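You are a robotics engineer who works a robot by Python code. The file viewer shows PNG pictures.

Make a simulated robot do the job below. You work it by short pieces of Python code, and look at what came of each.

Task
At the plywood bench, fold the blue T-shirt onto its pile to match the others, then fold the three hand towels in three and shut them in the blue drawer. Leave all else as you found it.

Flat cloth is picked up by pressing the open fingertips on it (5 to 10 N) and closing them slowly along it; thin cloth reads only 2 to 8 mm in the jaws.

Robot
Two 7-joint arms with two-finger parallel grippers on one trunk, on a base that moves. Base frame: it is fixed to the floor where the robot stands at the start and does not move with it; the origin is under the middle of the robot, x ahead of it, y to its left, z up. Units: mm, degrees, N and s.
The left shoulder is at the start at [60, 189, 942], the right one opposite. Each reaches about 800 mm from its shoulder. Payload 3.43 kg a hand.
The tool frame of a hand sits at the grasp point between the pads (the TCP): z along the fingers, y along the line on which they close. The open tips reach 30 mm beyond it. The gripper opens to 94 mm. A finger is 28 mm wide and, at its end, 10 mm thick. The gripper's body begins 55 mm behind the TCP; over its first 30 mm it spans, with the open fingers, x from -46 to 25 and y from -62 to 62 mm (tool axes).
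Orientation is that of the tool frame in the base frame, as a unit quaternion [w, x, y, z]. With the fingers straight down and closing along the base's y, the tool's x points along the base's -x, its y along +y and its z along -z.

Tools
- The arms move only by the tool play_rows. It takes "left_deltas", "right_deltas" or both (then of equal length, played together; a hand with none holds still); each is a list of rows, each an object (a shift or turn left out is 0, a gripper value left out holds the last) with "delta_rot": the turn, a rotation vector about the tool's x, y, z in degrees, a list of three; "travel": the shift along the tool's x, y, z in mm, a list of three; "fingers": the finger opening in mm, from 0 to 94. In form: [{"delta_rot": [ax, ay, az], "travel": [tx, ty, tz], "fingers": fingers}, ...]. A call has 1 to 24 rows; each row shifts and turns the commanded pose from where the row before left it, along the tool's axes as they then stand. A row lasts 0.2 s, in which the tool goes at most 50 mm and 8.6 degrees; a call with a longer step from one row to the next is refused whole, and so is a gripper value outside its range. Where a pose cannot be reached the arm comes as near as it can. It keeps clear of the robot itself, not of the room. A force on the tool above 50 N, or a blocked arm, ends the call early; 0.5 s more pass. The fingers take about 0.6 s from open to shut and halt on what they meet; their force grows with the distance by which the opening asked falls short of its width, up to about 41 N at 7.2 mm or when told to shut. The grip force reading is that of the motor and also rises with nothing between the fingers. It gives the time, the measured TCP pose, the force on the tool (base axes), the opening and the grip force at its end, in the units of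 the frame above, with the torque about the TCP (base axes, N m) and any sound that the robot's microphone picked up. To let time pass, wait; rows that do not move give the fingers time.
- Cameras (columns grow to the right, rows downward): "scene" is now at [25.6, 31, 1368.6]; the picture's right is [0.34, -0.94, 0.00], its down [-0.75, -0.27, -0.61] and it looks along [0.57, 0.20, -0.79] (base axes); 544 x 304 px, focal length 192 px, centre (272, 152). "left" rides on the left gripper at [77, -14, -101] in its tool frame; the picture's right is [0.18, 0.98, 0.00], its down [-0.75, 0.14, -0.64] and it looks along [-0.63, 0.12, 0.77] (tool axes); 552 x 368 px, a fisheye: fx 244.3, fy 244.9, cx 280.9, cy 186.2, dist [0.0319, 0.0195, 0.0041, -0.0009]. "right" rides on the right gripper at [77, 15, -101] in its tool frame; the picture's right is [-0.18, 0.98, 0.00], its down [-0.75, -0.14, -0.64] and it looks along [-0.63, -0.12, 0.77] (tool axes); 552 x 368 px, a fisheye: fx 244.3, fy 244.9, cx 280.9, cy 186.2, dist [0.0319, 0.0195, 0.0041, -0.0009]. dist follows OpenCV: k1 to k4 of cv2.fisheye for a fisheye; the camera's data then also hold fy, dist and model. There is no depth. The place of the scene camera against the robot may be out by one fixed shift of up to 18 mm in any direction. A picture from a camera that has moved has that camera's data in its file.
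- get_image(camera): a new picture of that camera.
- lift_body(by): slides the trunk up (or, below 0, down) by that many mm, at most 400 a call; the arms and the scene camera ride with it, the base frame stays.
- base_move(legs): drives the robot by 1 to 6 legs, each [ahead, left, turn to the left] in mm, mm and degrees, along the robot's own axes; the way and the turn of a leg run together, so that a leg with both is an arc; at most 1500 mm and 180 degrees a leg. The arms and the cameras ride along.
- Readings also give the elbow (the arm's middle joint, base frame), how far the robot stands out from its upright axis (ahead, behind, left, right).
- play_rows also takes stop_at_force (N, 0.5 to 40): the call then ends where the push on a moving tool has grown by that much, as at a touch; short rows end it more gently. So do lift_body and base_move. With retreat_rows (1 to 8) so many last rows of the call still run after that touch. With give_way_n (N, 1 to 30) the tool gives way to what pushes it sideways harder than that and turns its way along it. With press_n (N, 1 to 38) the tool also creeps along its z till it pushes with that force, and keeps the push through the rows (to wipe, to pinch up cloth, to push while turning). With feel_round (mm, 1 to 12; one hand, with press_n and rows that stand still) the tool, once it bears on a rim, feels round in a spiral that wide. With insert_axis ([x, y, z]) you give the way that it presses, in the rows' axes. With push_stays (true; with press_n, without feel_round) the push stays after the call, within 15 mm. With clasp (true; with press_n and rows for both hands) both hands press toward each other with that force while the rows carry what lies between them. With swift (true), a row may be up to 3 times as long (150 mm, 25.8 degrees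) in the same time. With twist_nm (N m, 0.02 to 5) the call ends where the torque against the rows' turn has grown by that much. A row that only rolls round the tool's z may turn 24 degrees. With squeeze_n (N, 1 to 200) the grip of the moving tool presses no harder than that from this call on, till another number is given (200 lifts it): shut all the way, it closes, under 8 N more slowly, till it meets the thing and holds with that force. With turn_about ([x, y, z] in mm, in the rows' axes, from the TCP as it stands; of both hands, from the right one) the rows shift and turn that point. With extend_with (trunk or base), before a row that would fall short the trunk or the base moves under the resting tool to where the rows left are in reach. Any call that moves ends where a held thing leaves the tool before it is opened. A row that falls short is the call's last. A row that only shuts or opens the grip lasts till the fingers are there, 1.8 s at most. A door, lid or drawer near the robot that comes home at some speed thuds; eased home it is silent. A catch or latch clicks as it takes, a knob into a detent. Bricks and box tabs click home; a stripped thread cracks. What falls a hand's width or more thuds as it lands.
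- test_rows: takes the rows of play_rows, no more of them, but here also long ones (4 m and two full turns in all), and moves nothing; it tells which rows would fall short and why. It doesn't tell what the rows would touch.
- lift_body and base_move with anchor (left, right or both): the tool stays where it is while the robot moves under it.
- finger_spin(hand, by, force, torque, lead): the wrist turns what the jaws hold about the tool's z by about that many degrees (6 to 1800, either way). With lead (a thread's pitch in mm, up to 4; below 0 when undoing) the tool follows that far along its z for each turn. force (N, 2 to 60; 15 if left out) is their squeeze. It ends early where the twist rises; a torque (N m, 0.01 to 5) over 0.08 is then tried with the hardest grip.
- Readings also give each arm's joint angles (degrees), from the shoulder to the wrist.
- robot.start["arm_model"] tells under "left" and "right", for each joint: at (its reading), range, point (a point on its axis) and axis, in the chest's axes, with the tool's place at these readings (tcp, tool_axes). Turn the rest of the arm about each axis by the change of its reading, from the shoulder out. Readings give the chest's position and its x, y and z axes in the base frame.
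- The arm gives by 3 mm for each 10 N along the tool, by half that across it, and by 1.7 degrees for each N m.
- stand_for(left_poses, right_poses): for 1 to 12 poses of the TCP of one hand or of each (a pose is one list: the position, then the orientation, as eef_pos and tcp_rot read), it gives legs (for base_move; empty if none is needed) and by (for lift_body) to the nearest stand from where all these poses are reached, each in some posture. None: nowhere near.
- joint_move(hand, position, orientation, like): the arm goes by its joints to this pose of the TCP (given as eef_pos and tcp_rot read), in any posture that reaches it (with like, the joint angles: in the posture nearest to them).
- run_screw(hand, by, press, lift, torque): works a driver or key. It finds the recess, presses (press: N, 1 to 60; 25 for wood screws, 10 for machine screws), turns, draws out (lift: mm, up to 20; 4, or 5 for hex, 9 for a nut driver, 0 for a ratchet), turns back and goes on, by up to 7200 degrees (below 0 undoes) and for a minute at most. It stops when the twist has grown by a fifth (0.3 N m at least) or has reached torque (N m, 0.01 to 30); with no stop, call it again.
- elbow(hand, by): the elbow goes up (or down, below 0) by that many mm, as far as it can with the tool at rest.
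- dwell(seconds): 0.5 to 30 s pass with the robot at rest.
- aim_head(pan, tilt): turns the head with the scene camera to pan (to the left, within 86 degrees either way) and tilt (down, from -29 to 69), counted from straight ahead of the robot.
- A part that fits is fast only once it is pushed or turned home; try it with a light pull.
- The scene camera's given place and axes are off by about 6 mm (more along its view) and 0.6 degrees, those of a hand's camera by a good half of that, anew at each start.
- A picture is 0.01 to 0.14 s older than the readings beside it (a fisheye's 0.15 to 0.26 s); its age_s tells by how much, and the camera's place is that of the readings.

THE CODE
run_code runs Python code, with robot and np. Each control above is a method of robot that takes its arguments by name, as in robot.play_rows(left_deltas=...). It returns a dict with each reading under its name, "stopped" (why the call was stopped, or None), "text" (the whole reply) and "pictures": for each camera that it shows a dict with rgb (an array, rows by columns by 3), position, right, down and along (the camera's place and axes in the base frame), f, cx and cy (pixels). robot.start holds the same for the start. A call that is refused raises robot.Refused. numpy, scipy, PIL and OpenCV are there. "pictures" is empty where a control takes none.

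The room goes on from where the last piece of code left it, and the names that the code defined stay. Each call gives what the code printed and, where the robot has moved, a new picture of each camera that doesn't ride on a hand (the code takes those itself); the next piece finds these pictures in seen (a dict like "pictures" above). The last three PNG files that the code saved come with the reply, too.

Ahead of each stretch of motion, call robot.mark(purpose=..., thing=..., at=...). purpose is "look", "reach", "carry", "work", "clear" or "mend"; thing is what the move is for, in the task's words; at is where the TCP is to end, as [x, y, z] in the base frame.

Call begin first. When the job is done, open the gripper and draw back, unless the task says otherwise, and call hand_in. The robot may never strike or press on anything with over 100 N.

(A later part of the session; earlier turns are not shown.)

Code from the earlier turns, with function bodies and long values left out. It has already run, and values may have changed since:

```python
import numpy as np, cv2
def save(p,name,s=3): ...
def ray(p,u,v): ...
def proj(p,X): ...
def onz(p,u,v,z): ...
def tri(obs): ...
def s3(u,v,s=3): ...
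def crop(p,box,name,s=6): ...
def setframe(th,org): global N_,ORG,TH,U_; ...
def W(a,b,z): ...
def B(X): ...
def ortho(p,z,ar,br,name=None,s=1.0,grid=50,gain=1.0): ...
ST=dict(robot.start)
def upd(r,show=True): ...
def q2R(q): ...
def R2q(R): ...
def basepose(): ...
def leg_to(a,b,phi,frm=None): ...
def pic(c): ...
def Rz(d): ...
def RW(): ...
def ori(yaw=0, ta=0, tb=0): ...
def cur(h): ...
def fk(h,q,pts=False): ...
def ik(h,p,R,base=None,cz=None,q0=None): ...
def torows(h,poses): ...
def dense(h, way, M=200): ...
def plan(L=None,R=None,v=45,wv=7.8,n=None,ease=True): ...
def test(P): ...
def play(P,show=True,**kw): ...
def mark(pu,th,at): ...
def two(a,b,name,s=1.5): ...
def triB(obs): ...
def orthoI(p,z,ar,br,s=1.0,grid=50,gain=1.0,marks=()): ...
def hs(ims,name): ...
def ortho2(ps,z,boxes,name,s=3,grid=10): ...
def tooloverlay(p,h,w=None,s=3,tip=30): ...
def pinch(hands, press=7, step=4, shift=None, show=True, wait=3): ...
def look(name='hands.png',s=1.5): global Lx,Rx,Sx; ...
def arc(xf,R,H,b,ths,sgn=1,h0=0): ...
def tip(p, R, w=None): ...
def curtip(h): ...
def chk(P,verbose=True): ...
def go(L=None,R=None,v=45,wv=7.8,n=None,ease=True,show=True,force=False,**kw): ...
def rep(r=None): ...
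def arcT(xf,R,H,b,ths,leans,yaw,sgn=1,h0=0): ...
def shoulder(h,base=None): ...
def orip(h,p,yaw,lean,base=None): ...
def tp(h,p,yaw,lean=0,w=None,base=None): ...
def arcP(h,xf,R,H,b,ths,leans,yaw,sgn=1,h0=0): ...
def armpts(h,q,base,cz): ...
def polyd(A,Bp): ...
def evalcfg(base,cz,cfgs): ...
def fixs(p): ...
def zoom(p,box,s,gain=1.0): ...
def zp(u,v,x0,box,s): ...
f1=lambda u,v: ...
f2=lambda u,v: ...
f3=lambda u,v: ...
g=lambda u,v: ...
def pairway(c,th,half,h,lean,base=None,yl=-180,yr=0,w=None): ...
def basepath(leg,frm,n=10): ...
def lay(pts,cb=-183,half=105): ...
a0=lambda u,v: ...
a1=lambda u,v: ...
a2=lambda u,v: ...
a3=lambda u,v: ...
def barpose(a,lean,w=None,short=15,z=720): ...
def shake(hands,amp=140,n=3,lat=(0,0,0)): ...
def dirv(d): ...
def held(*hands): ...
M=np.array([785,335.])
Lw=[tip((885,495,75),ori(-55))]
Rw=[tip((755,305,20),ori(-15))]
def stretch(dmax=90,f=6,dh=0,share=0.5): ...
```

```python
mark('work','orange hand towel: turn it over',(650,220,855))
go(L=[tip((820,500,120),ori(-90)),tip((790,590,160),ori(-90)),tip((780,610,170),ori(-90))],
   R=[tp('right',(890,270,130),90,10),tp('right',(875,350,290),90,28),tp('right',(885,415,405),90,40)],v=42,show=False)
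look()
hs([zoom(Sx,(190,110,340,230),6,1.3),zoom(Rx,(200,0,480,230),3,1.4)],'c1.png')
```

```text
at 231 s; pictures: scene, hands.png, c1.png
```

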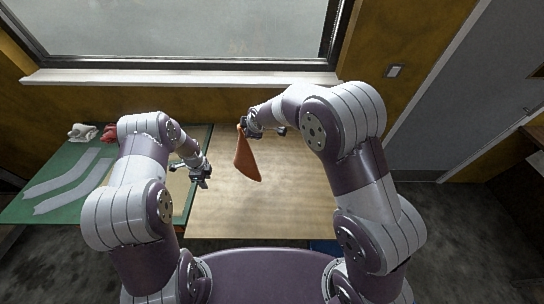

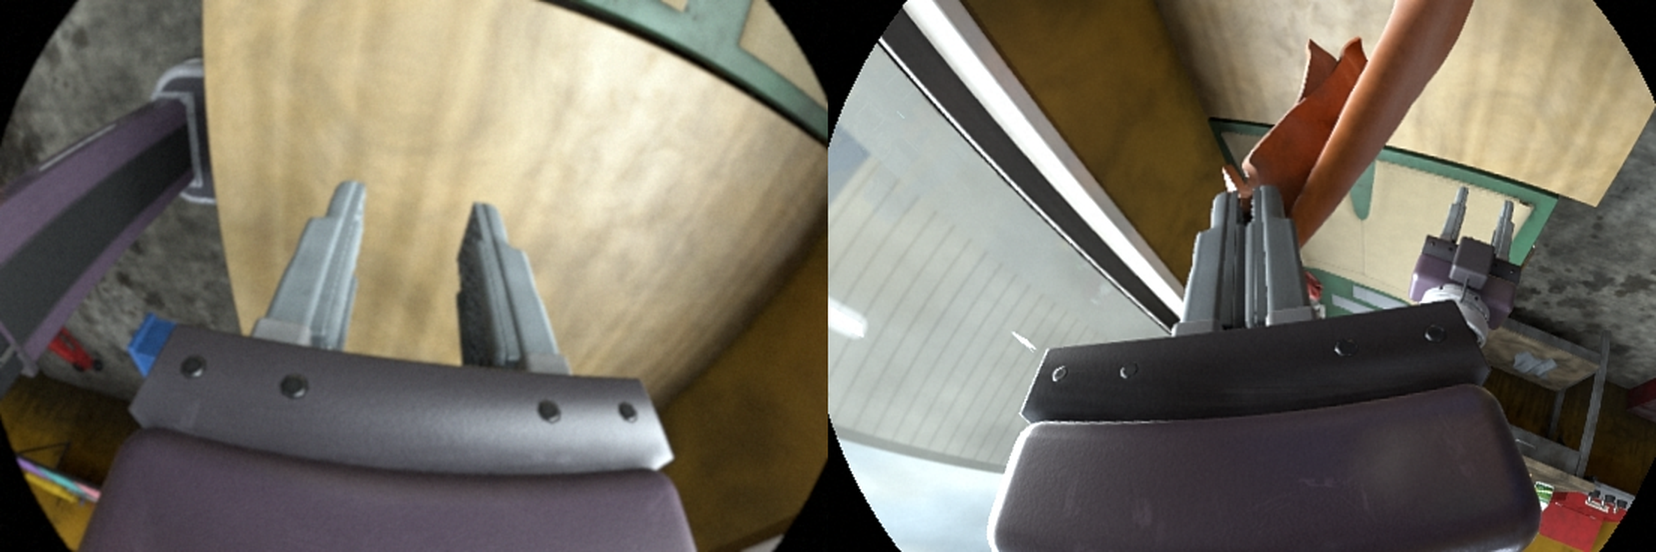

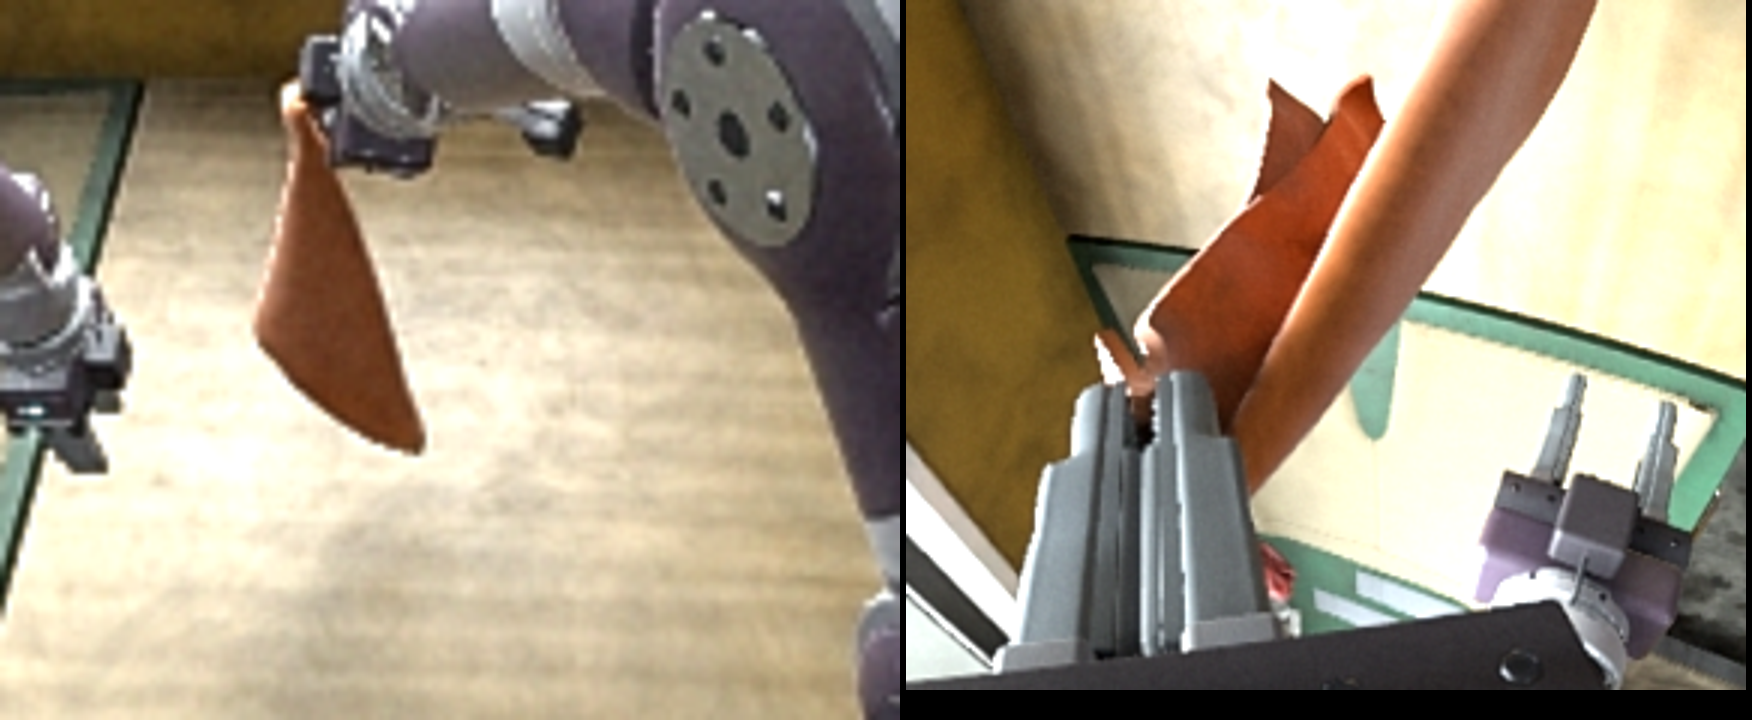

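```python
go(L=[tip((780,600,165),ori(-90)),tip((770,560,150),ori(-90)),tip((760,470,130),ori(-90))],
   R=[tp('right',(825,365,290),90,34),tp('right',(735,295,150),90,20),tp('right',(655,225,22),90,6)],v=40)
look()
hs([orthoI(p,810,(560,1040),(120,560),1.25,20,1.0) for p in (Lx,Rx,Sx)],'o1.png')
```

```text
left tcp [759.0, 470.0, 963.0] tip [759.0, 470.0, 130.0] F [-0.1, 0.5, 0.4] w 40.0 g 0.1 q [-8, 35, 48, 79, -1, 19, -81]
right tcp [653.0, 225.0, 854.0] tip [656.0, 226.0, 21.0] F [0.8, -0.2, 0.4] w 4.3 g 25.2 q [-17, 57, 40, 97, -1, -21, -72]
t 237.9 base [326.6, 332.9, -0.0] chest z 1296.6
   err left [-0.5 -0.4  0.1] [0.3 0.1 0.2]
   err right [ 1.3  1.1 -1.1] [ 0.4 -0.1  0.1]
at 238 s; pictures: scene, hands.png, o1.png
```

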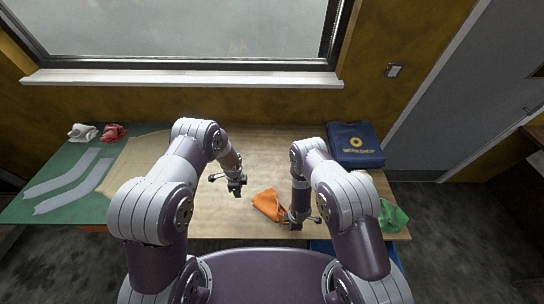

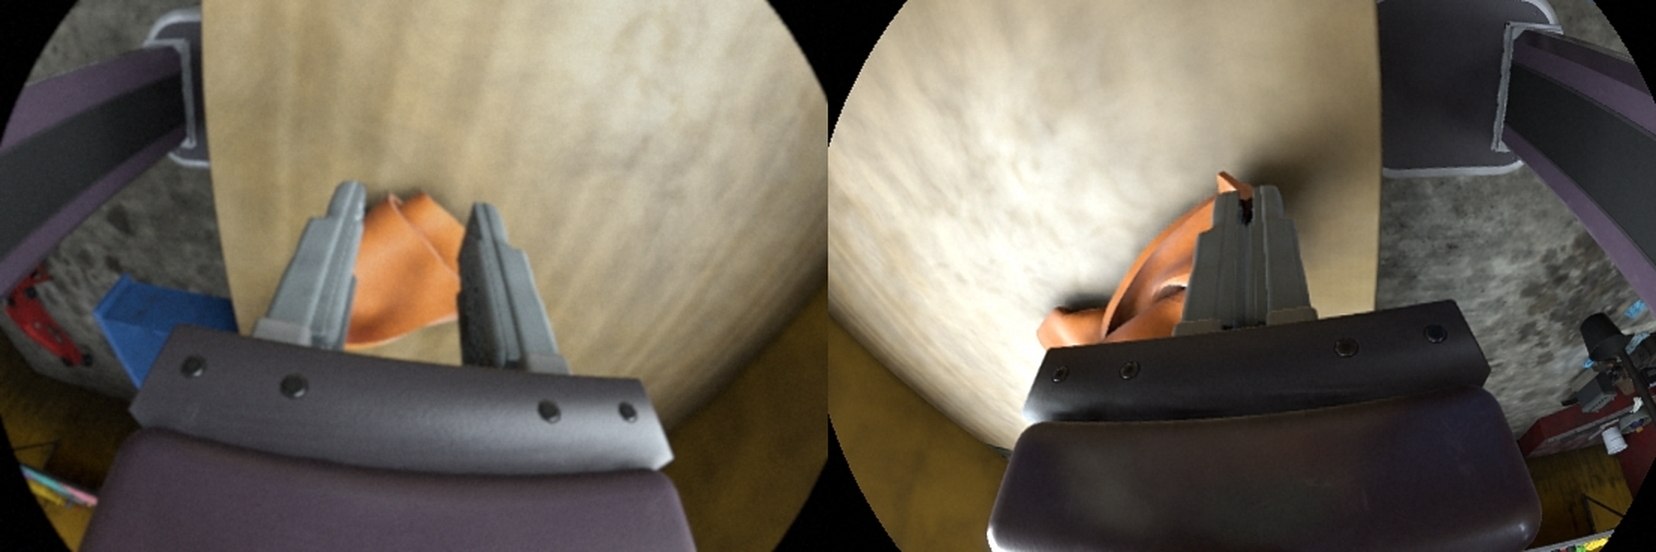

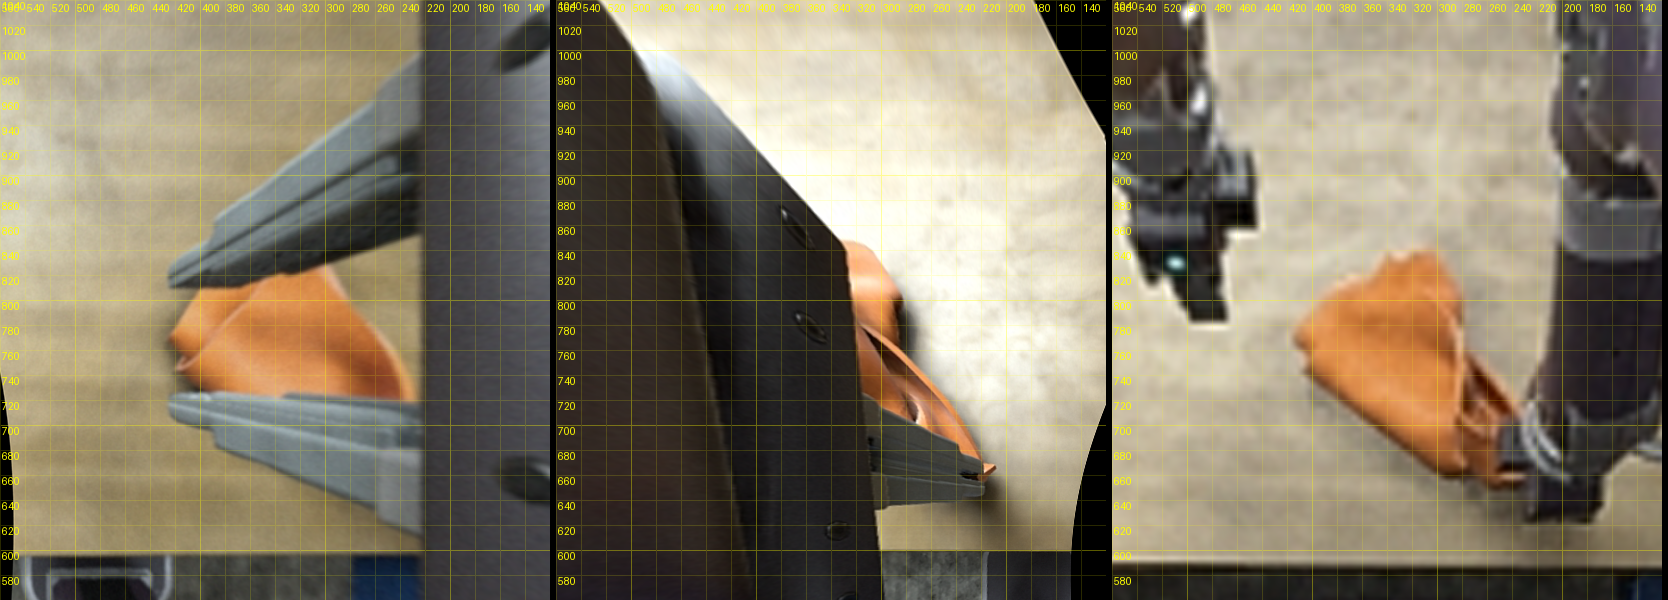

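```python
mark('mend','orange hand towel: find its corners',(770,380,960))
La_=Lx
go(L=[tip((765,385,115),ori(-90),94)],v=40,show=False)
look()
hs([zoom(Lx,(150,50,410,260),6,1.0)],'c1.png')
hs([zoom(Sx,(235,175,315,235),12,1.1),zoom(Rx,(120,100,300,240),4,1.0)],'c2.png')
```

```text
at 239 s; pictures: scene, hands.png, c1.png, c2.png
```

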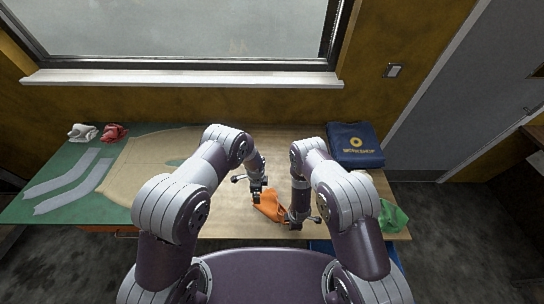

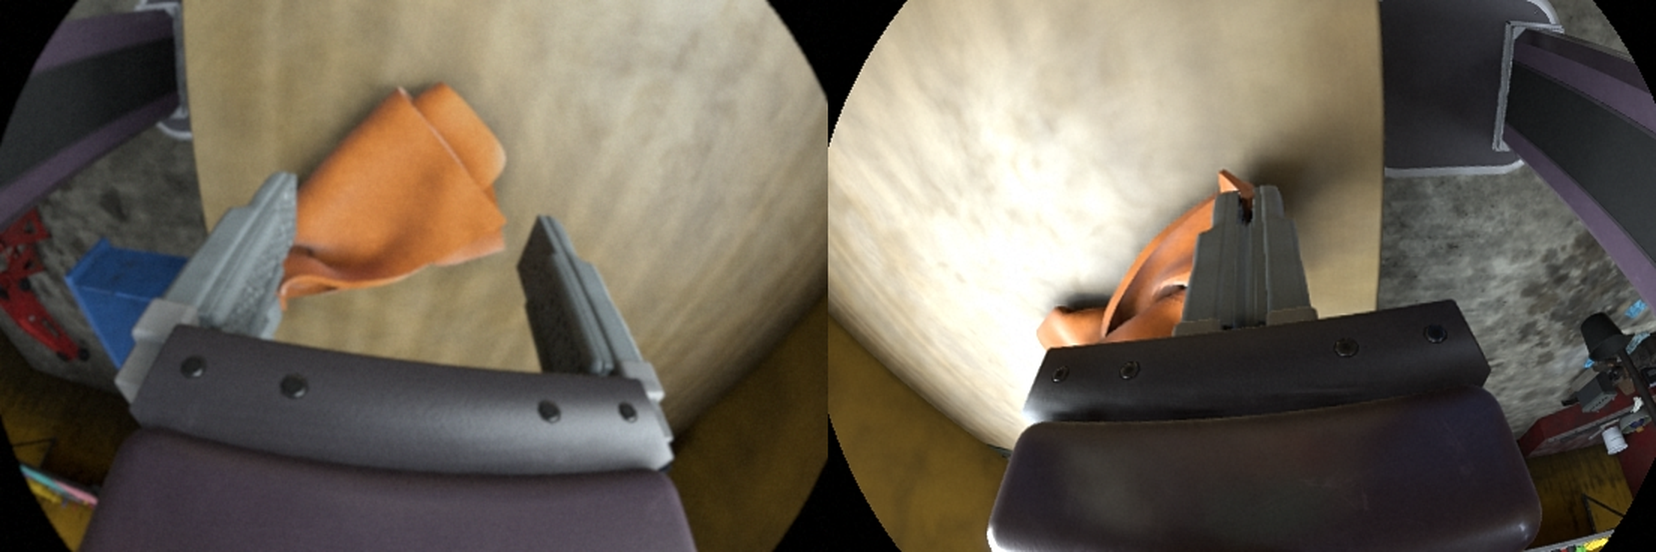

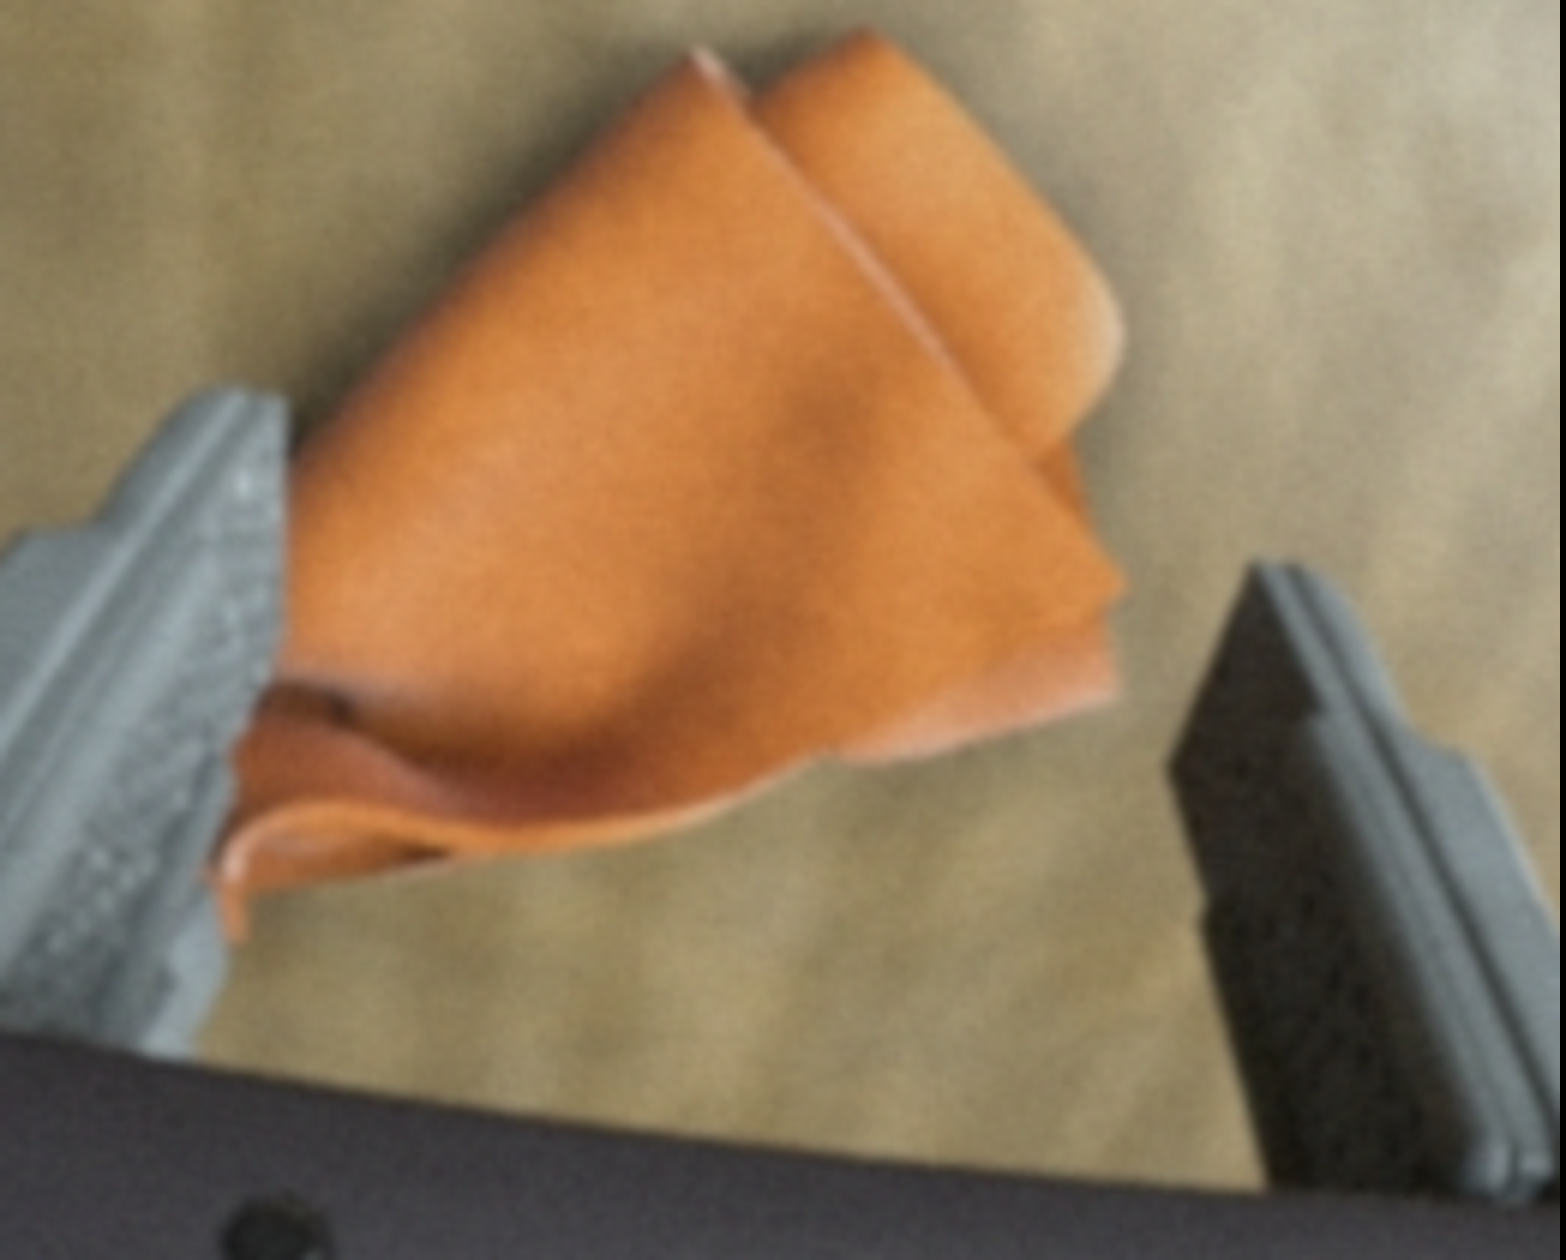

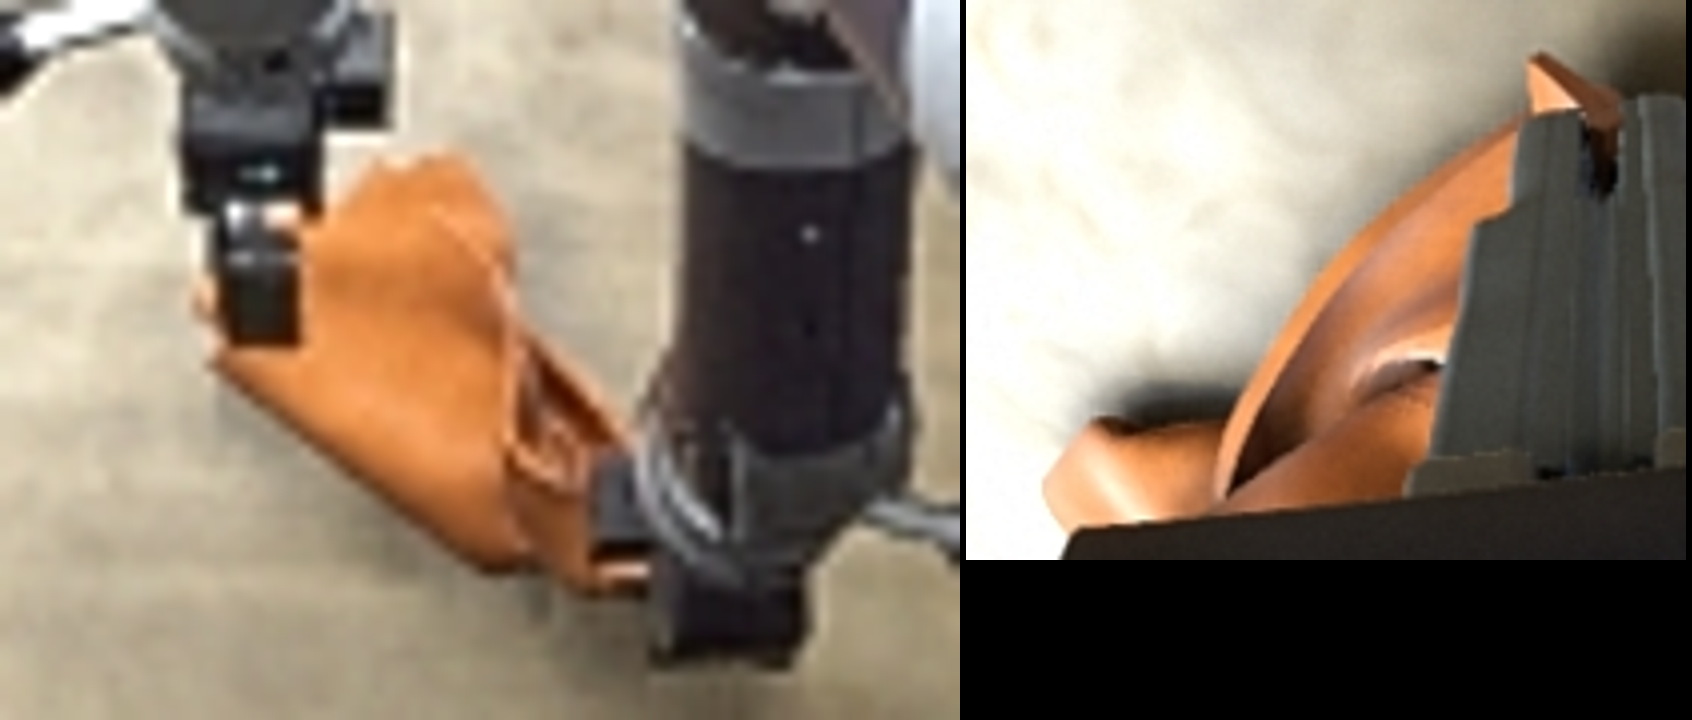

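```python
l=lambda u,v:(Lx,*zp(u,v,0,(150,50),6)); s_=lambda u,v:(Sx,*zp(u,v,0,(235,175),12))
print('tip',triB([l(1127,588),s_(378,163)]),'under',triB([l(1120,692),s_(450,152)]),'edge fold',triB([l(700,48),s_(210,357)]),'far fold',triB([l(868,32),s_(195,295)]))
print('edge',triB([l(640,815),s_(505,290)]))
hs([orthoI(Lx,z,(640,900),(220,460),3,20,1.0) for z in (815,830)],'o1.png')
```

```text
tip (array([835.9, 338.1, 814. ]), [2.6, 2.6]) under (array([847.2, 306.9, 801.7]), [2.2, 2.2]) edge fold (array([747.8, 412.2, 798.7]), [5.3, 5.3]) far fold (array([774.6, 420. , 799.9]), [5.3, 5.3])
edge (array([757.8, 286.6, 842.1]), [3.8, 3.8])
at 239 s; pictures: o1.png
```

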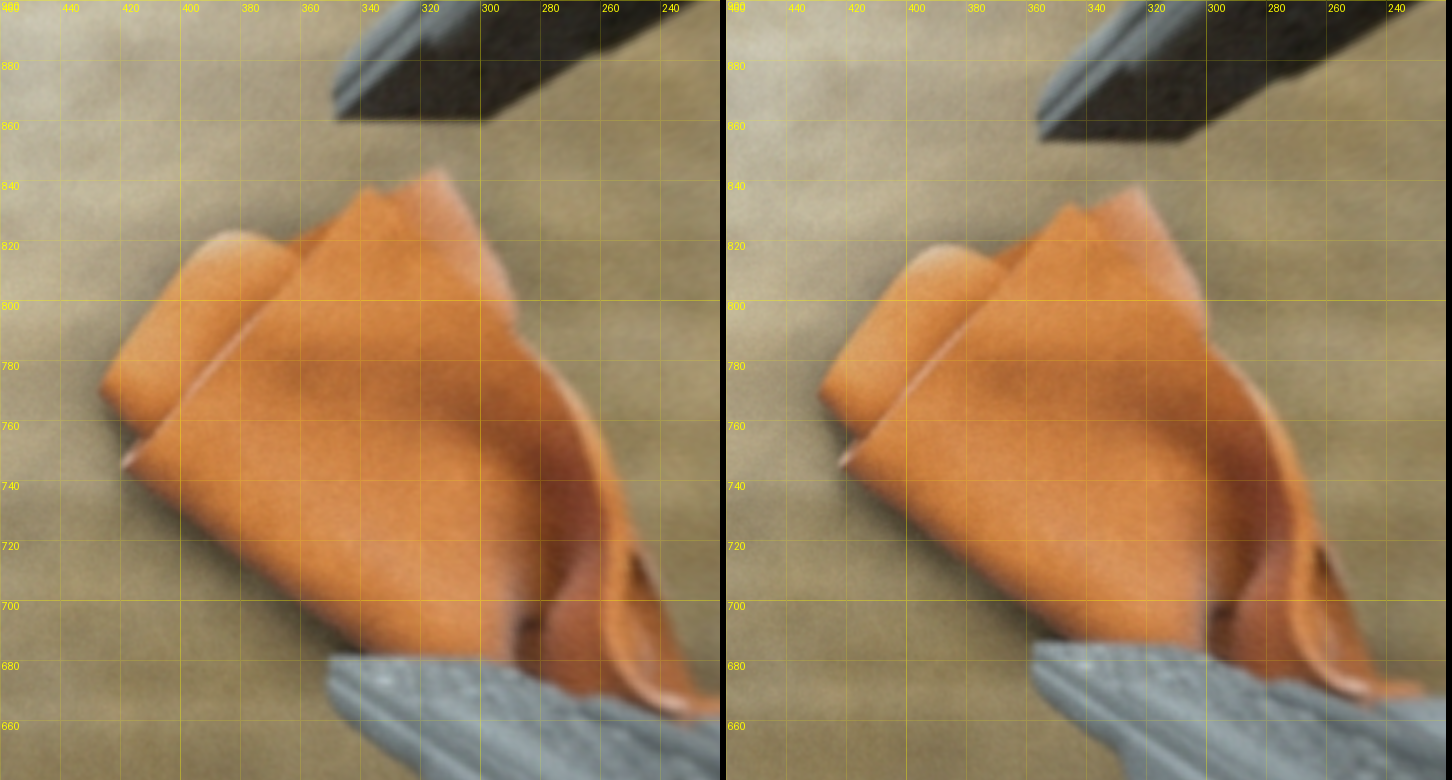

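```python
mark('reach','orange hand towel: the neighbouring corner',(805,339,848))
go(L=[tip((803,342,60),ori(-90,-4),40),tip((806,339,22),ori(-90,-5),38)],v=35,show=False)
pinch(['left'],press=4,shift={'left':(-14,0,1)},wait=5)
look()
```

```text
left tcp [794.0, 339.0, 846.0] tip [792.0, 339.0, 13.0] F [0.3, 1.1, 2.3] w 7.8 g 22.5 q [-23, 73, 31, 47, 3, 34, -69]
right tcp [653.0, 225.0, 854.0] tip [656.0, 226.0, 21.0] F [0.8, -0.4, 0.3] w 4.3 g 24.6 q [-17, 57, 40, 98, -1, -21, -72]
t 244.3 base [326.6, 332.9, -0.0] chest z 1296.6
at 244 s; pictures: scene, hands.png
```

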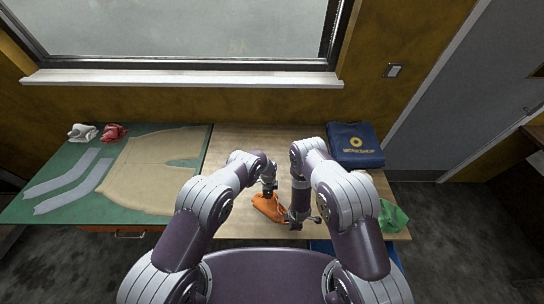

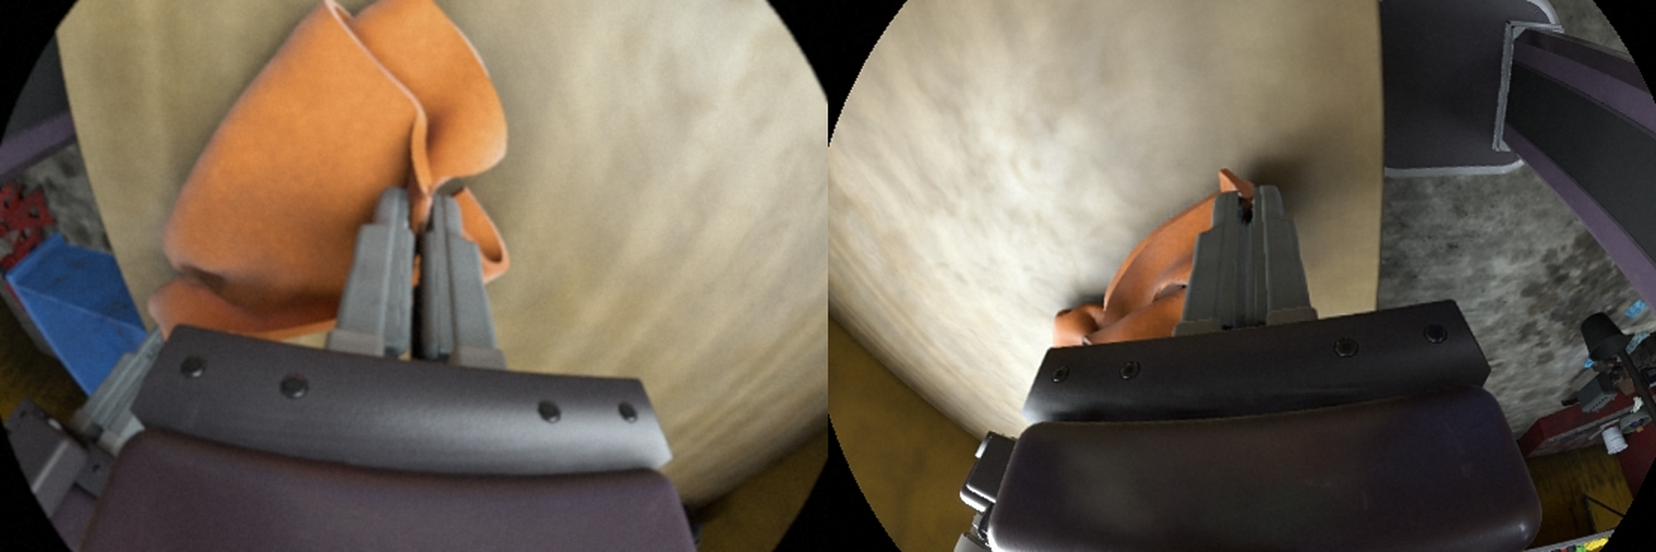

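```python
mark('work','orange hand towel: stretch it by one edge',(830,440,1150))
go(L=[tip((785,365,70),ori(-90)),tp('left',(790,410,180),-90,5),tp('left',(830,425,320),-90,20)],R=[tp('right',(690,225,70),90,5),tp('right',(765,230,180),90,8),tp('right',(830,240,320),90,20)],v=38,show=False)
stretch(110,6)
look()
hs([zoom(Sx,(200,110,340,230),7,1.3)],'c1.png')
```

```text
STOPPED: stopped in row 4 (left hand): the force on the tool changed by as much as was asked; the commanded pose now lies on the row's line, as far along as the tool got
left tcp [819.0, 436.0, 1150.0] tip [829.0, 433.0, 319.0] F [0.8, -3.0, 0.0] w 7.0 g 19.7 q [-11, 8, 42, 90, 3, 20, -82]
right tcp [821.0, 234.0, 1152.0] tip [831.0, 236.0, 321.0] F [-0.6, 3.2, -0.1] w 4.3 g 24.4 q [-12, 21, 18, 105, 1, 16, -80]
t 249.7 base [326.6, 332.9, -0.0] chest z 1296.6
  | stopped in row 4 (left hand): the force on the tool changed by as much as was asked; the commanded pose now lies on the row's line, as far along as the tool got
   err left [  0.9 -48.4   0.2] [-0.2 -0.  -0. ]
   err right [ 0.  49.1  0.2] [0.2 0.1 0.1]
span 197.0
at 250 s; pictures: scene, hands.png, c1.png
```

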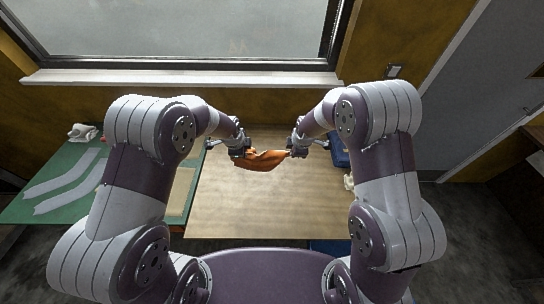

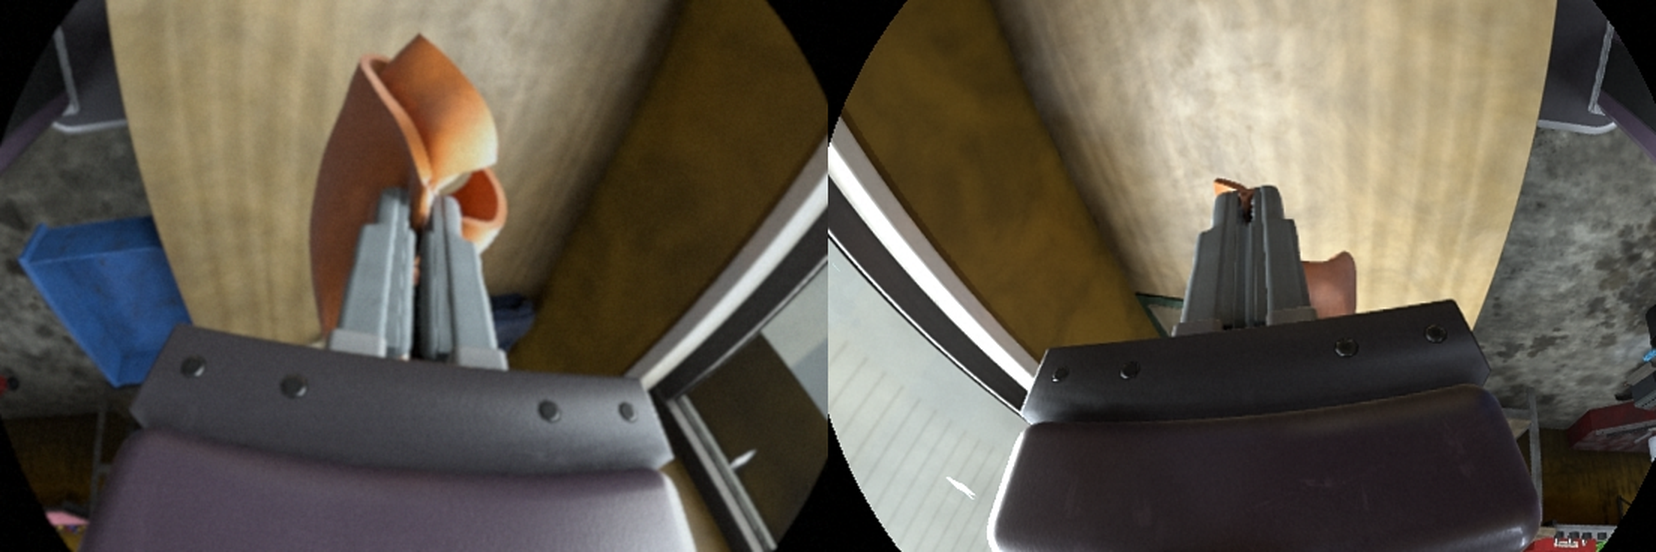

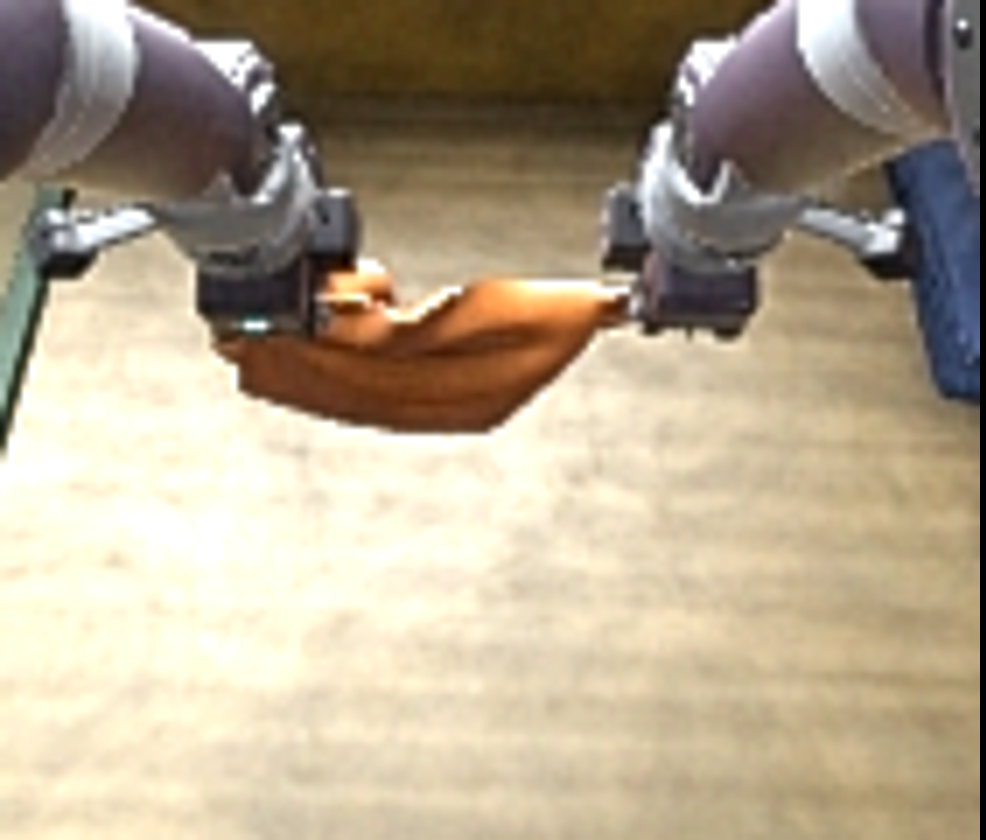

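```python
mark('mend','orange hand towel: free the fold caught in the left jaws',(820,460,1150))
p,R=cur('left')
P=plan(L=[(p+[0,26,0],R)],v=4,ease=False)
rows=torows('left',P['left'])
for r_ in rows: r_['fingers']=0.
r=upd(robot.play_rows(left_deltas=rows,squeeze_n=8,stop_at_force=20))
print('span',np.linalg.norm(curtip('left')-curtip('right')).round())
look()
hs([zoom(Sx,(200,110,340,230),7,1.3)],'c1.png')
```

```text
left tcp [820.0, 462.0, 1150.0] tip [830.0, 459.0, 319.0] F [1.0, -3.2, 0.3] w 6.1 g 8.3 q [-7, 8, 42, 91, 6, 19, -88]
right tcp [821.0, 234.0, 1152.0] tip [831.0, 236.0, 321.0] F [-0.8, 3.1, -0.1] w 4.3 g 24.9 q [-12, 21, 18, 105, 1, 16, -79]
t 252.0 base [326.6, 332.9, -0.0] chest z 1296.6
span 223.0
at 252 s; pictures: scene, hands.png, c1.png
```

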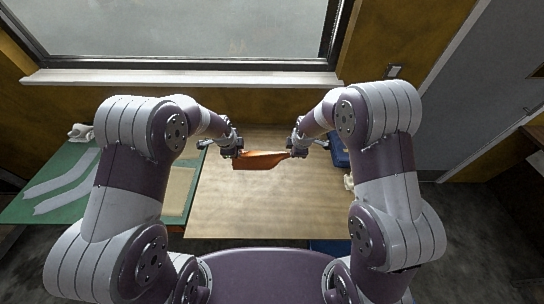

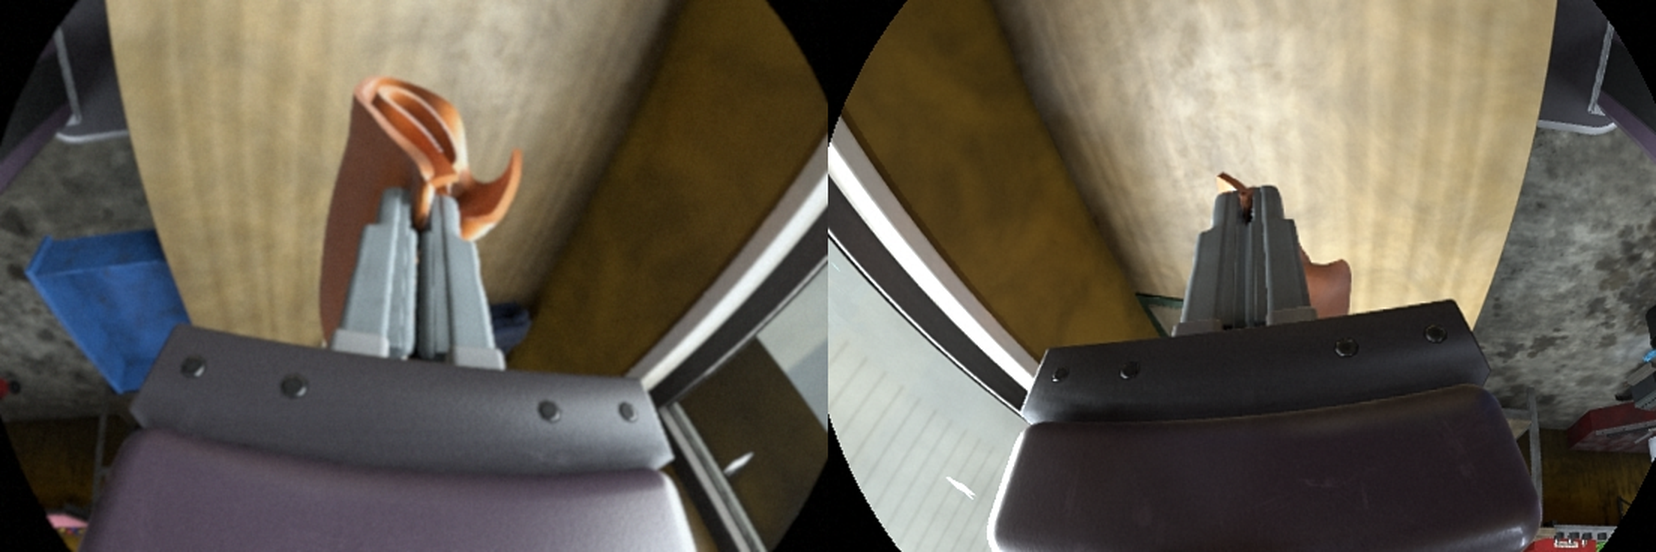

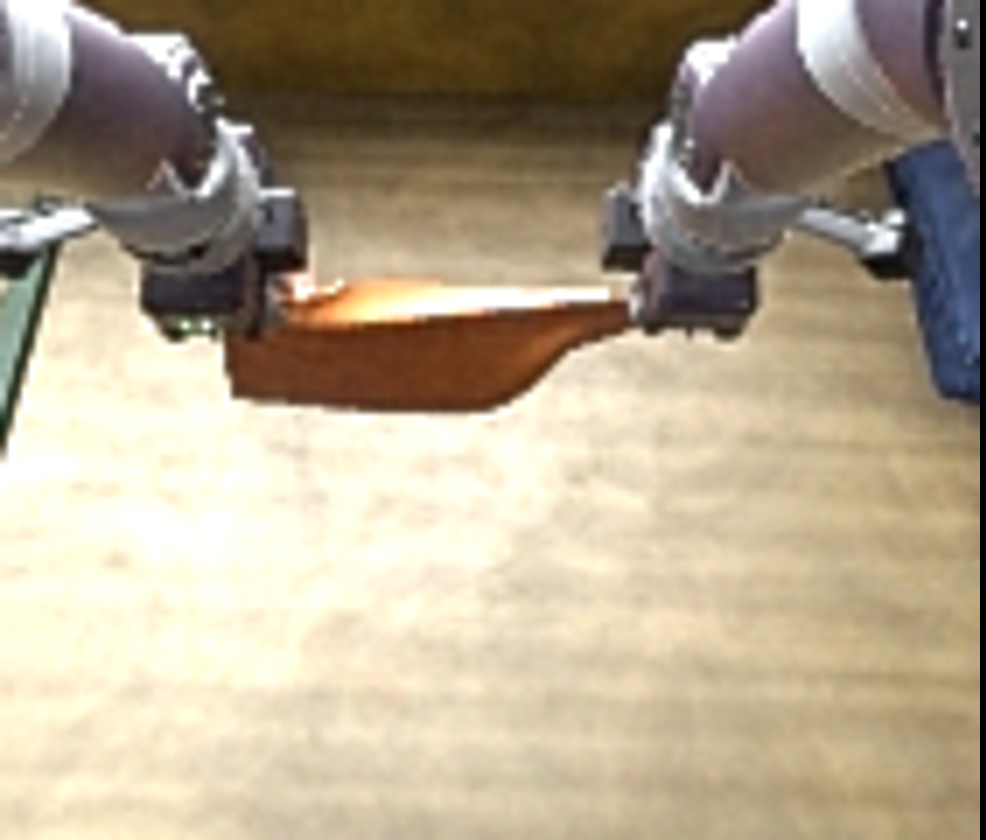

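```python
hs([zoom(Lx,(200,35,370,200),7,1.25)],'c1.png')
```

```text
at 252 s; pictures: c1.png
```

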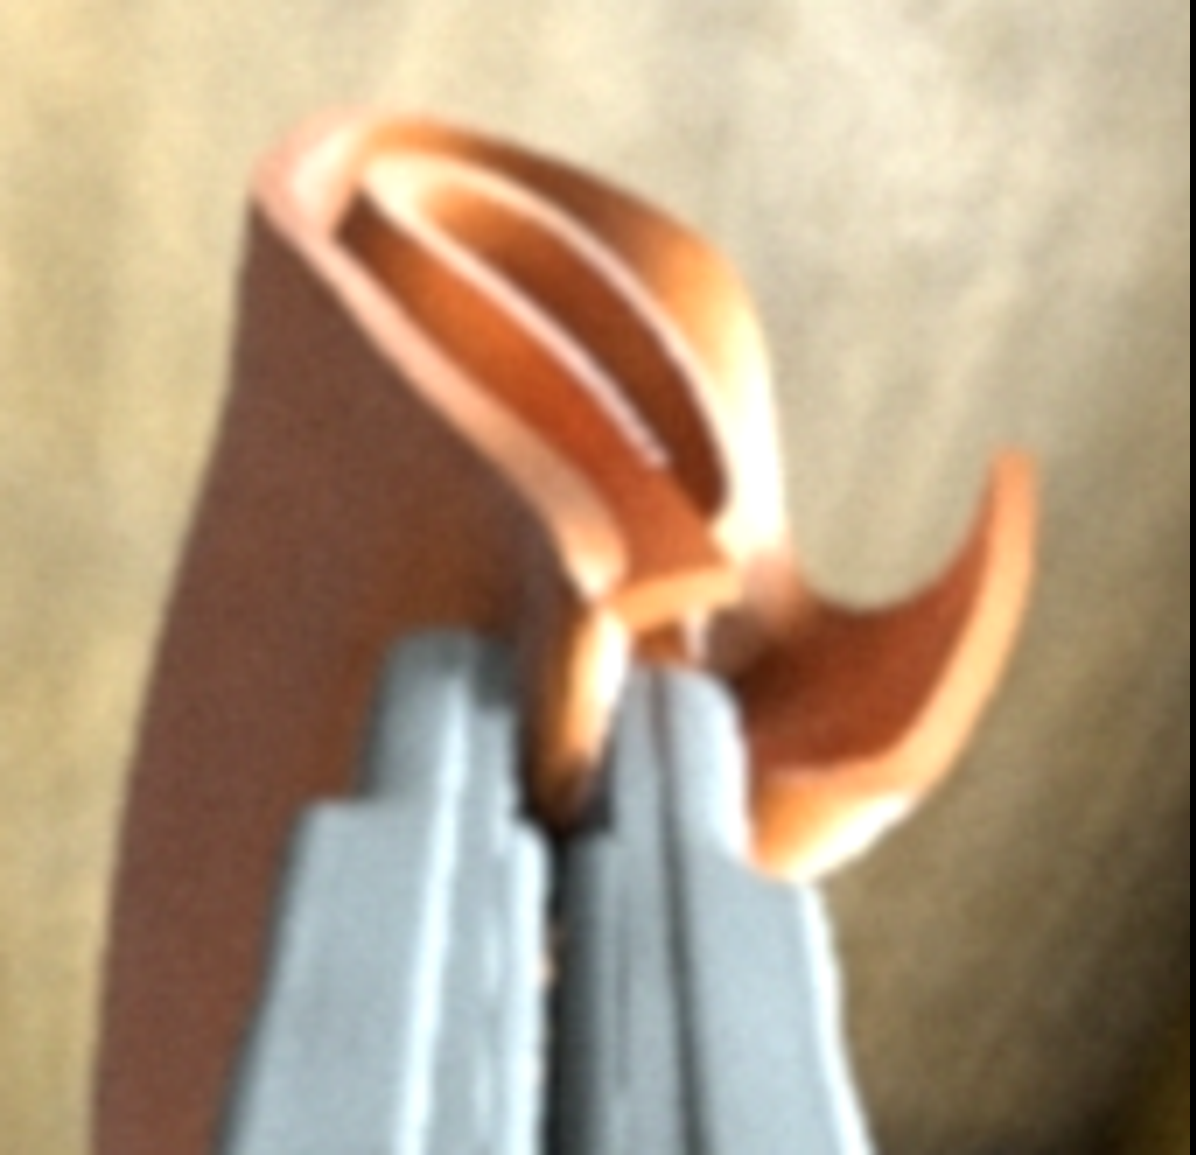

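```python
p,R=cur('left')
P=plan(L=[(p+[0,20,0],R)],v=4,ease=False)
r=upd(robot.play_rows(left_deltas=torows('left',P['left']),stop_at_force=4))
print('span',np.linalg.norm(curtip('left')-curtip('right')).round())
look()
hs([zoom(Lx,(190,0,370,200),4,1.25),zoom(Sx,(200,120,340,220),6,1.3)],'c1.png')
```

```text
STOPPED: stopped in row 4 (left hand): the force on the tool changed by as much as was asked; the commanded pose now lies on the row's line, as far along as the tool got
left tcp [820.0, 468.0, 1150.0] tip [830.0, 466.0, 319.0] F [1.2, -3.1, 0.3] w 6.1 g 9.2 q [-6, 7, 43, 91, 9, 20, -92]
right tcp [822.0, 236.0, 1152.0] tip [831.0, 238.0, 321.0] F [-0.8, 3.2, -0.3] w 4.3 g 24.8 q [-12, 21, 18, 104, 2, 16, -80]
t 255.3 base [326.6, 332.9, -0.0] chest z 1296.6
  | stopped in row 4 (left hand): the force on the tool changed by as much as was asked; the commanded pose now lies on the row's line, as far along as the tool got
span 227.0
at 256 s; pictures: scene, hands.png, c1.png
```

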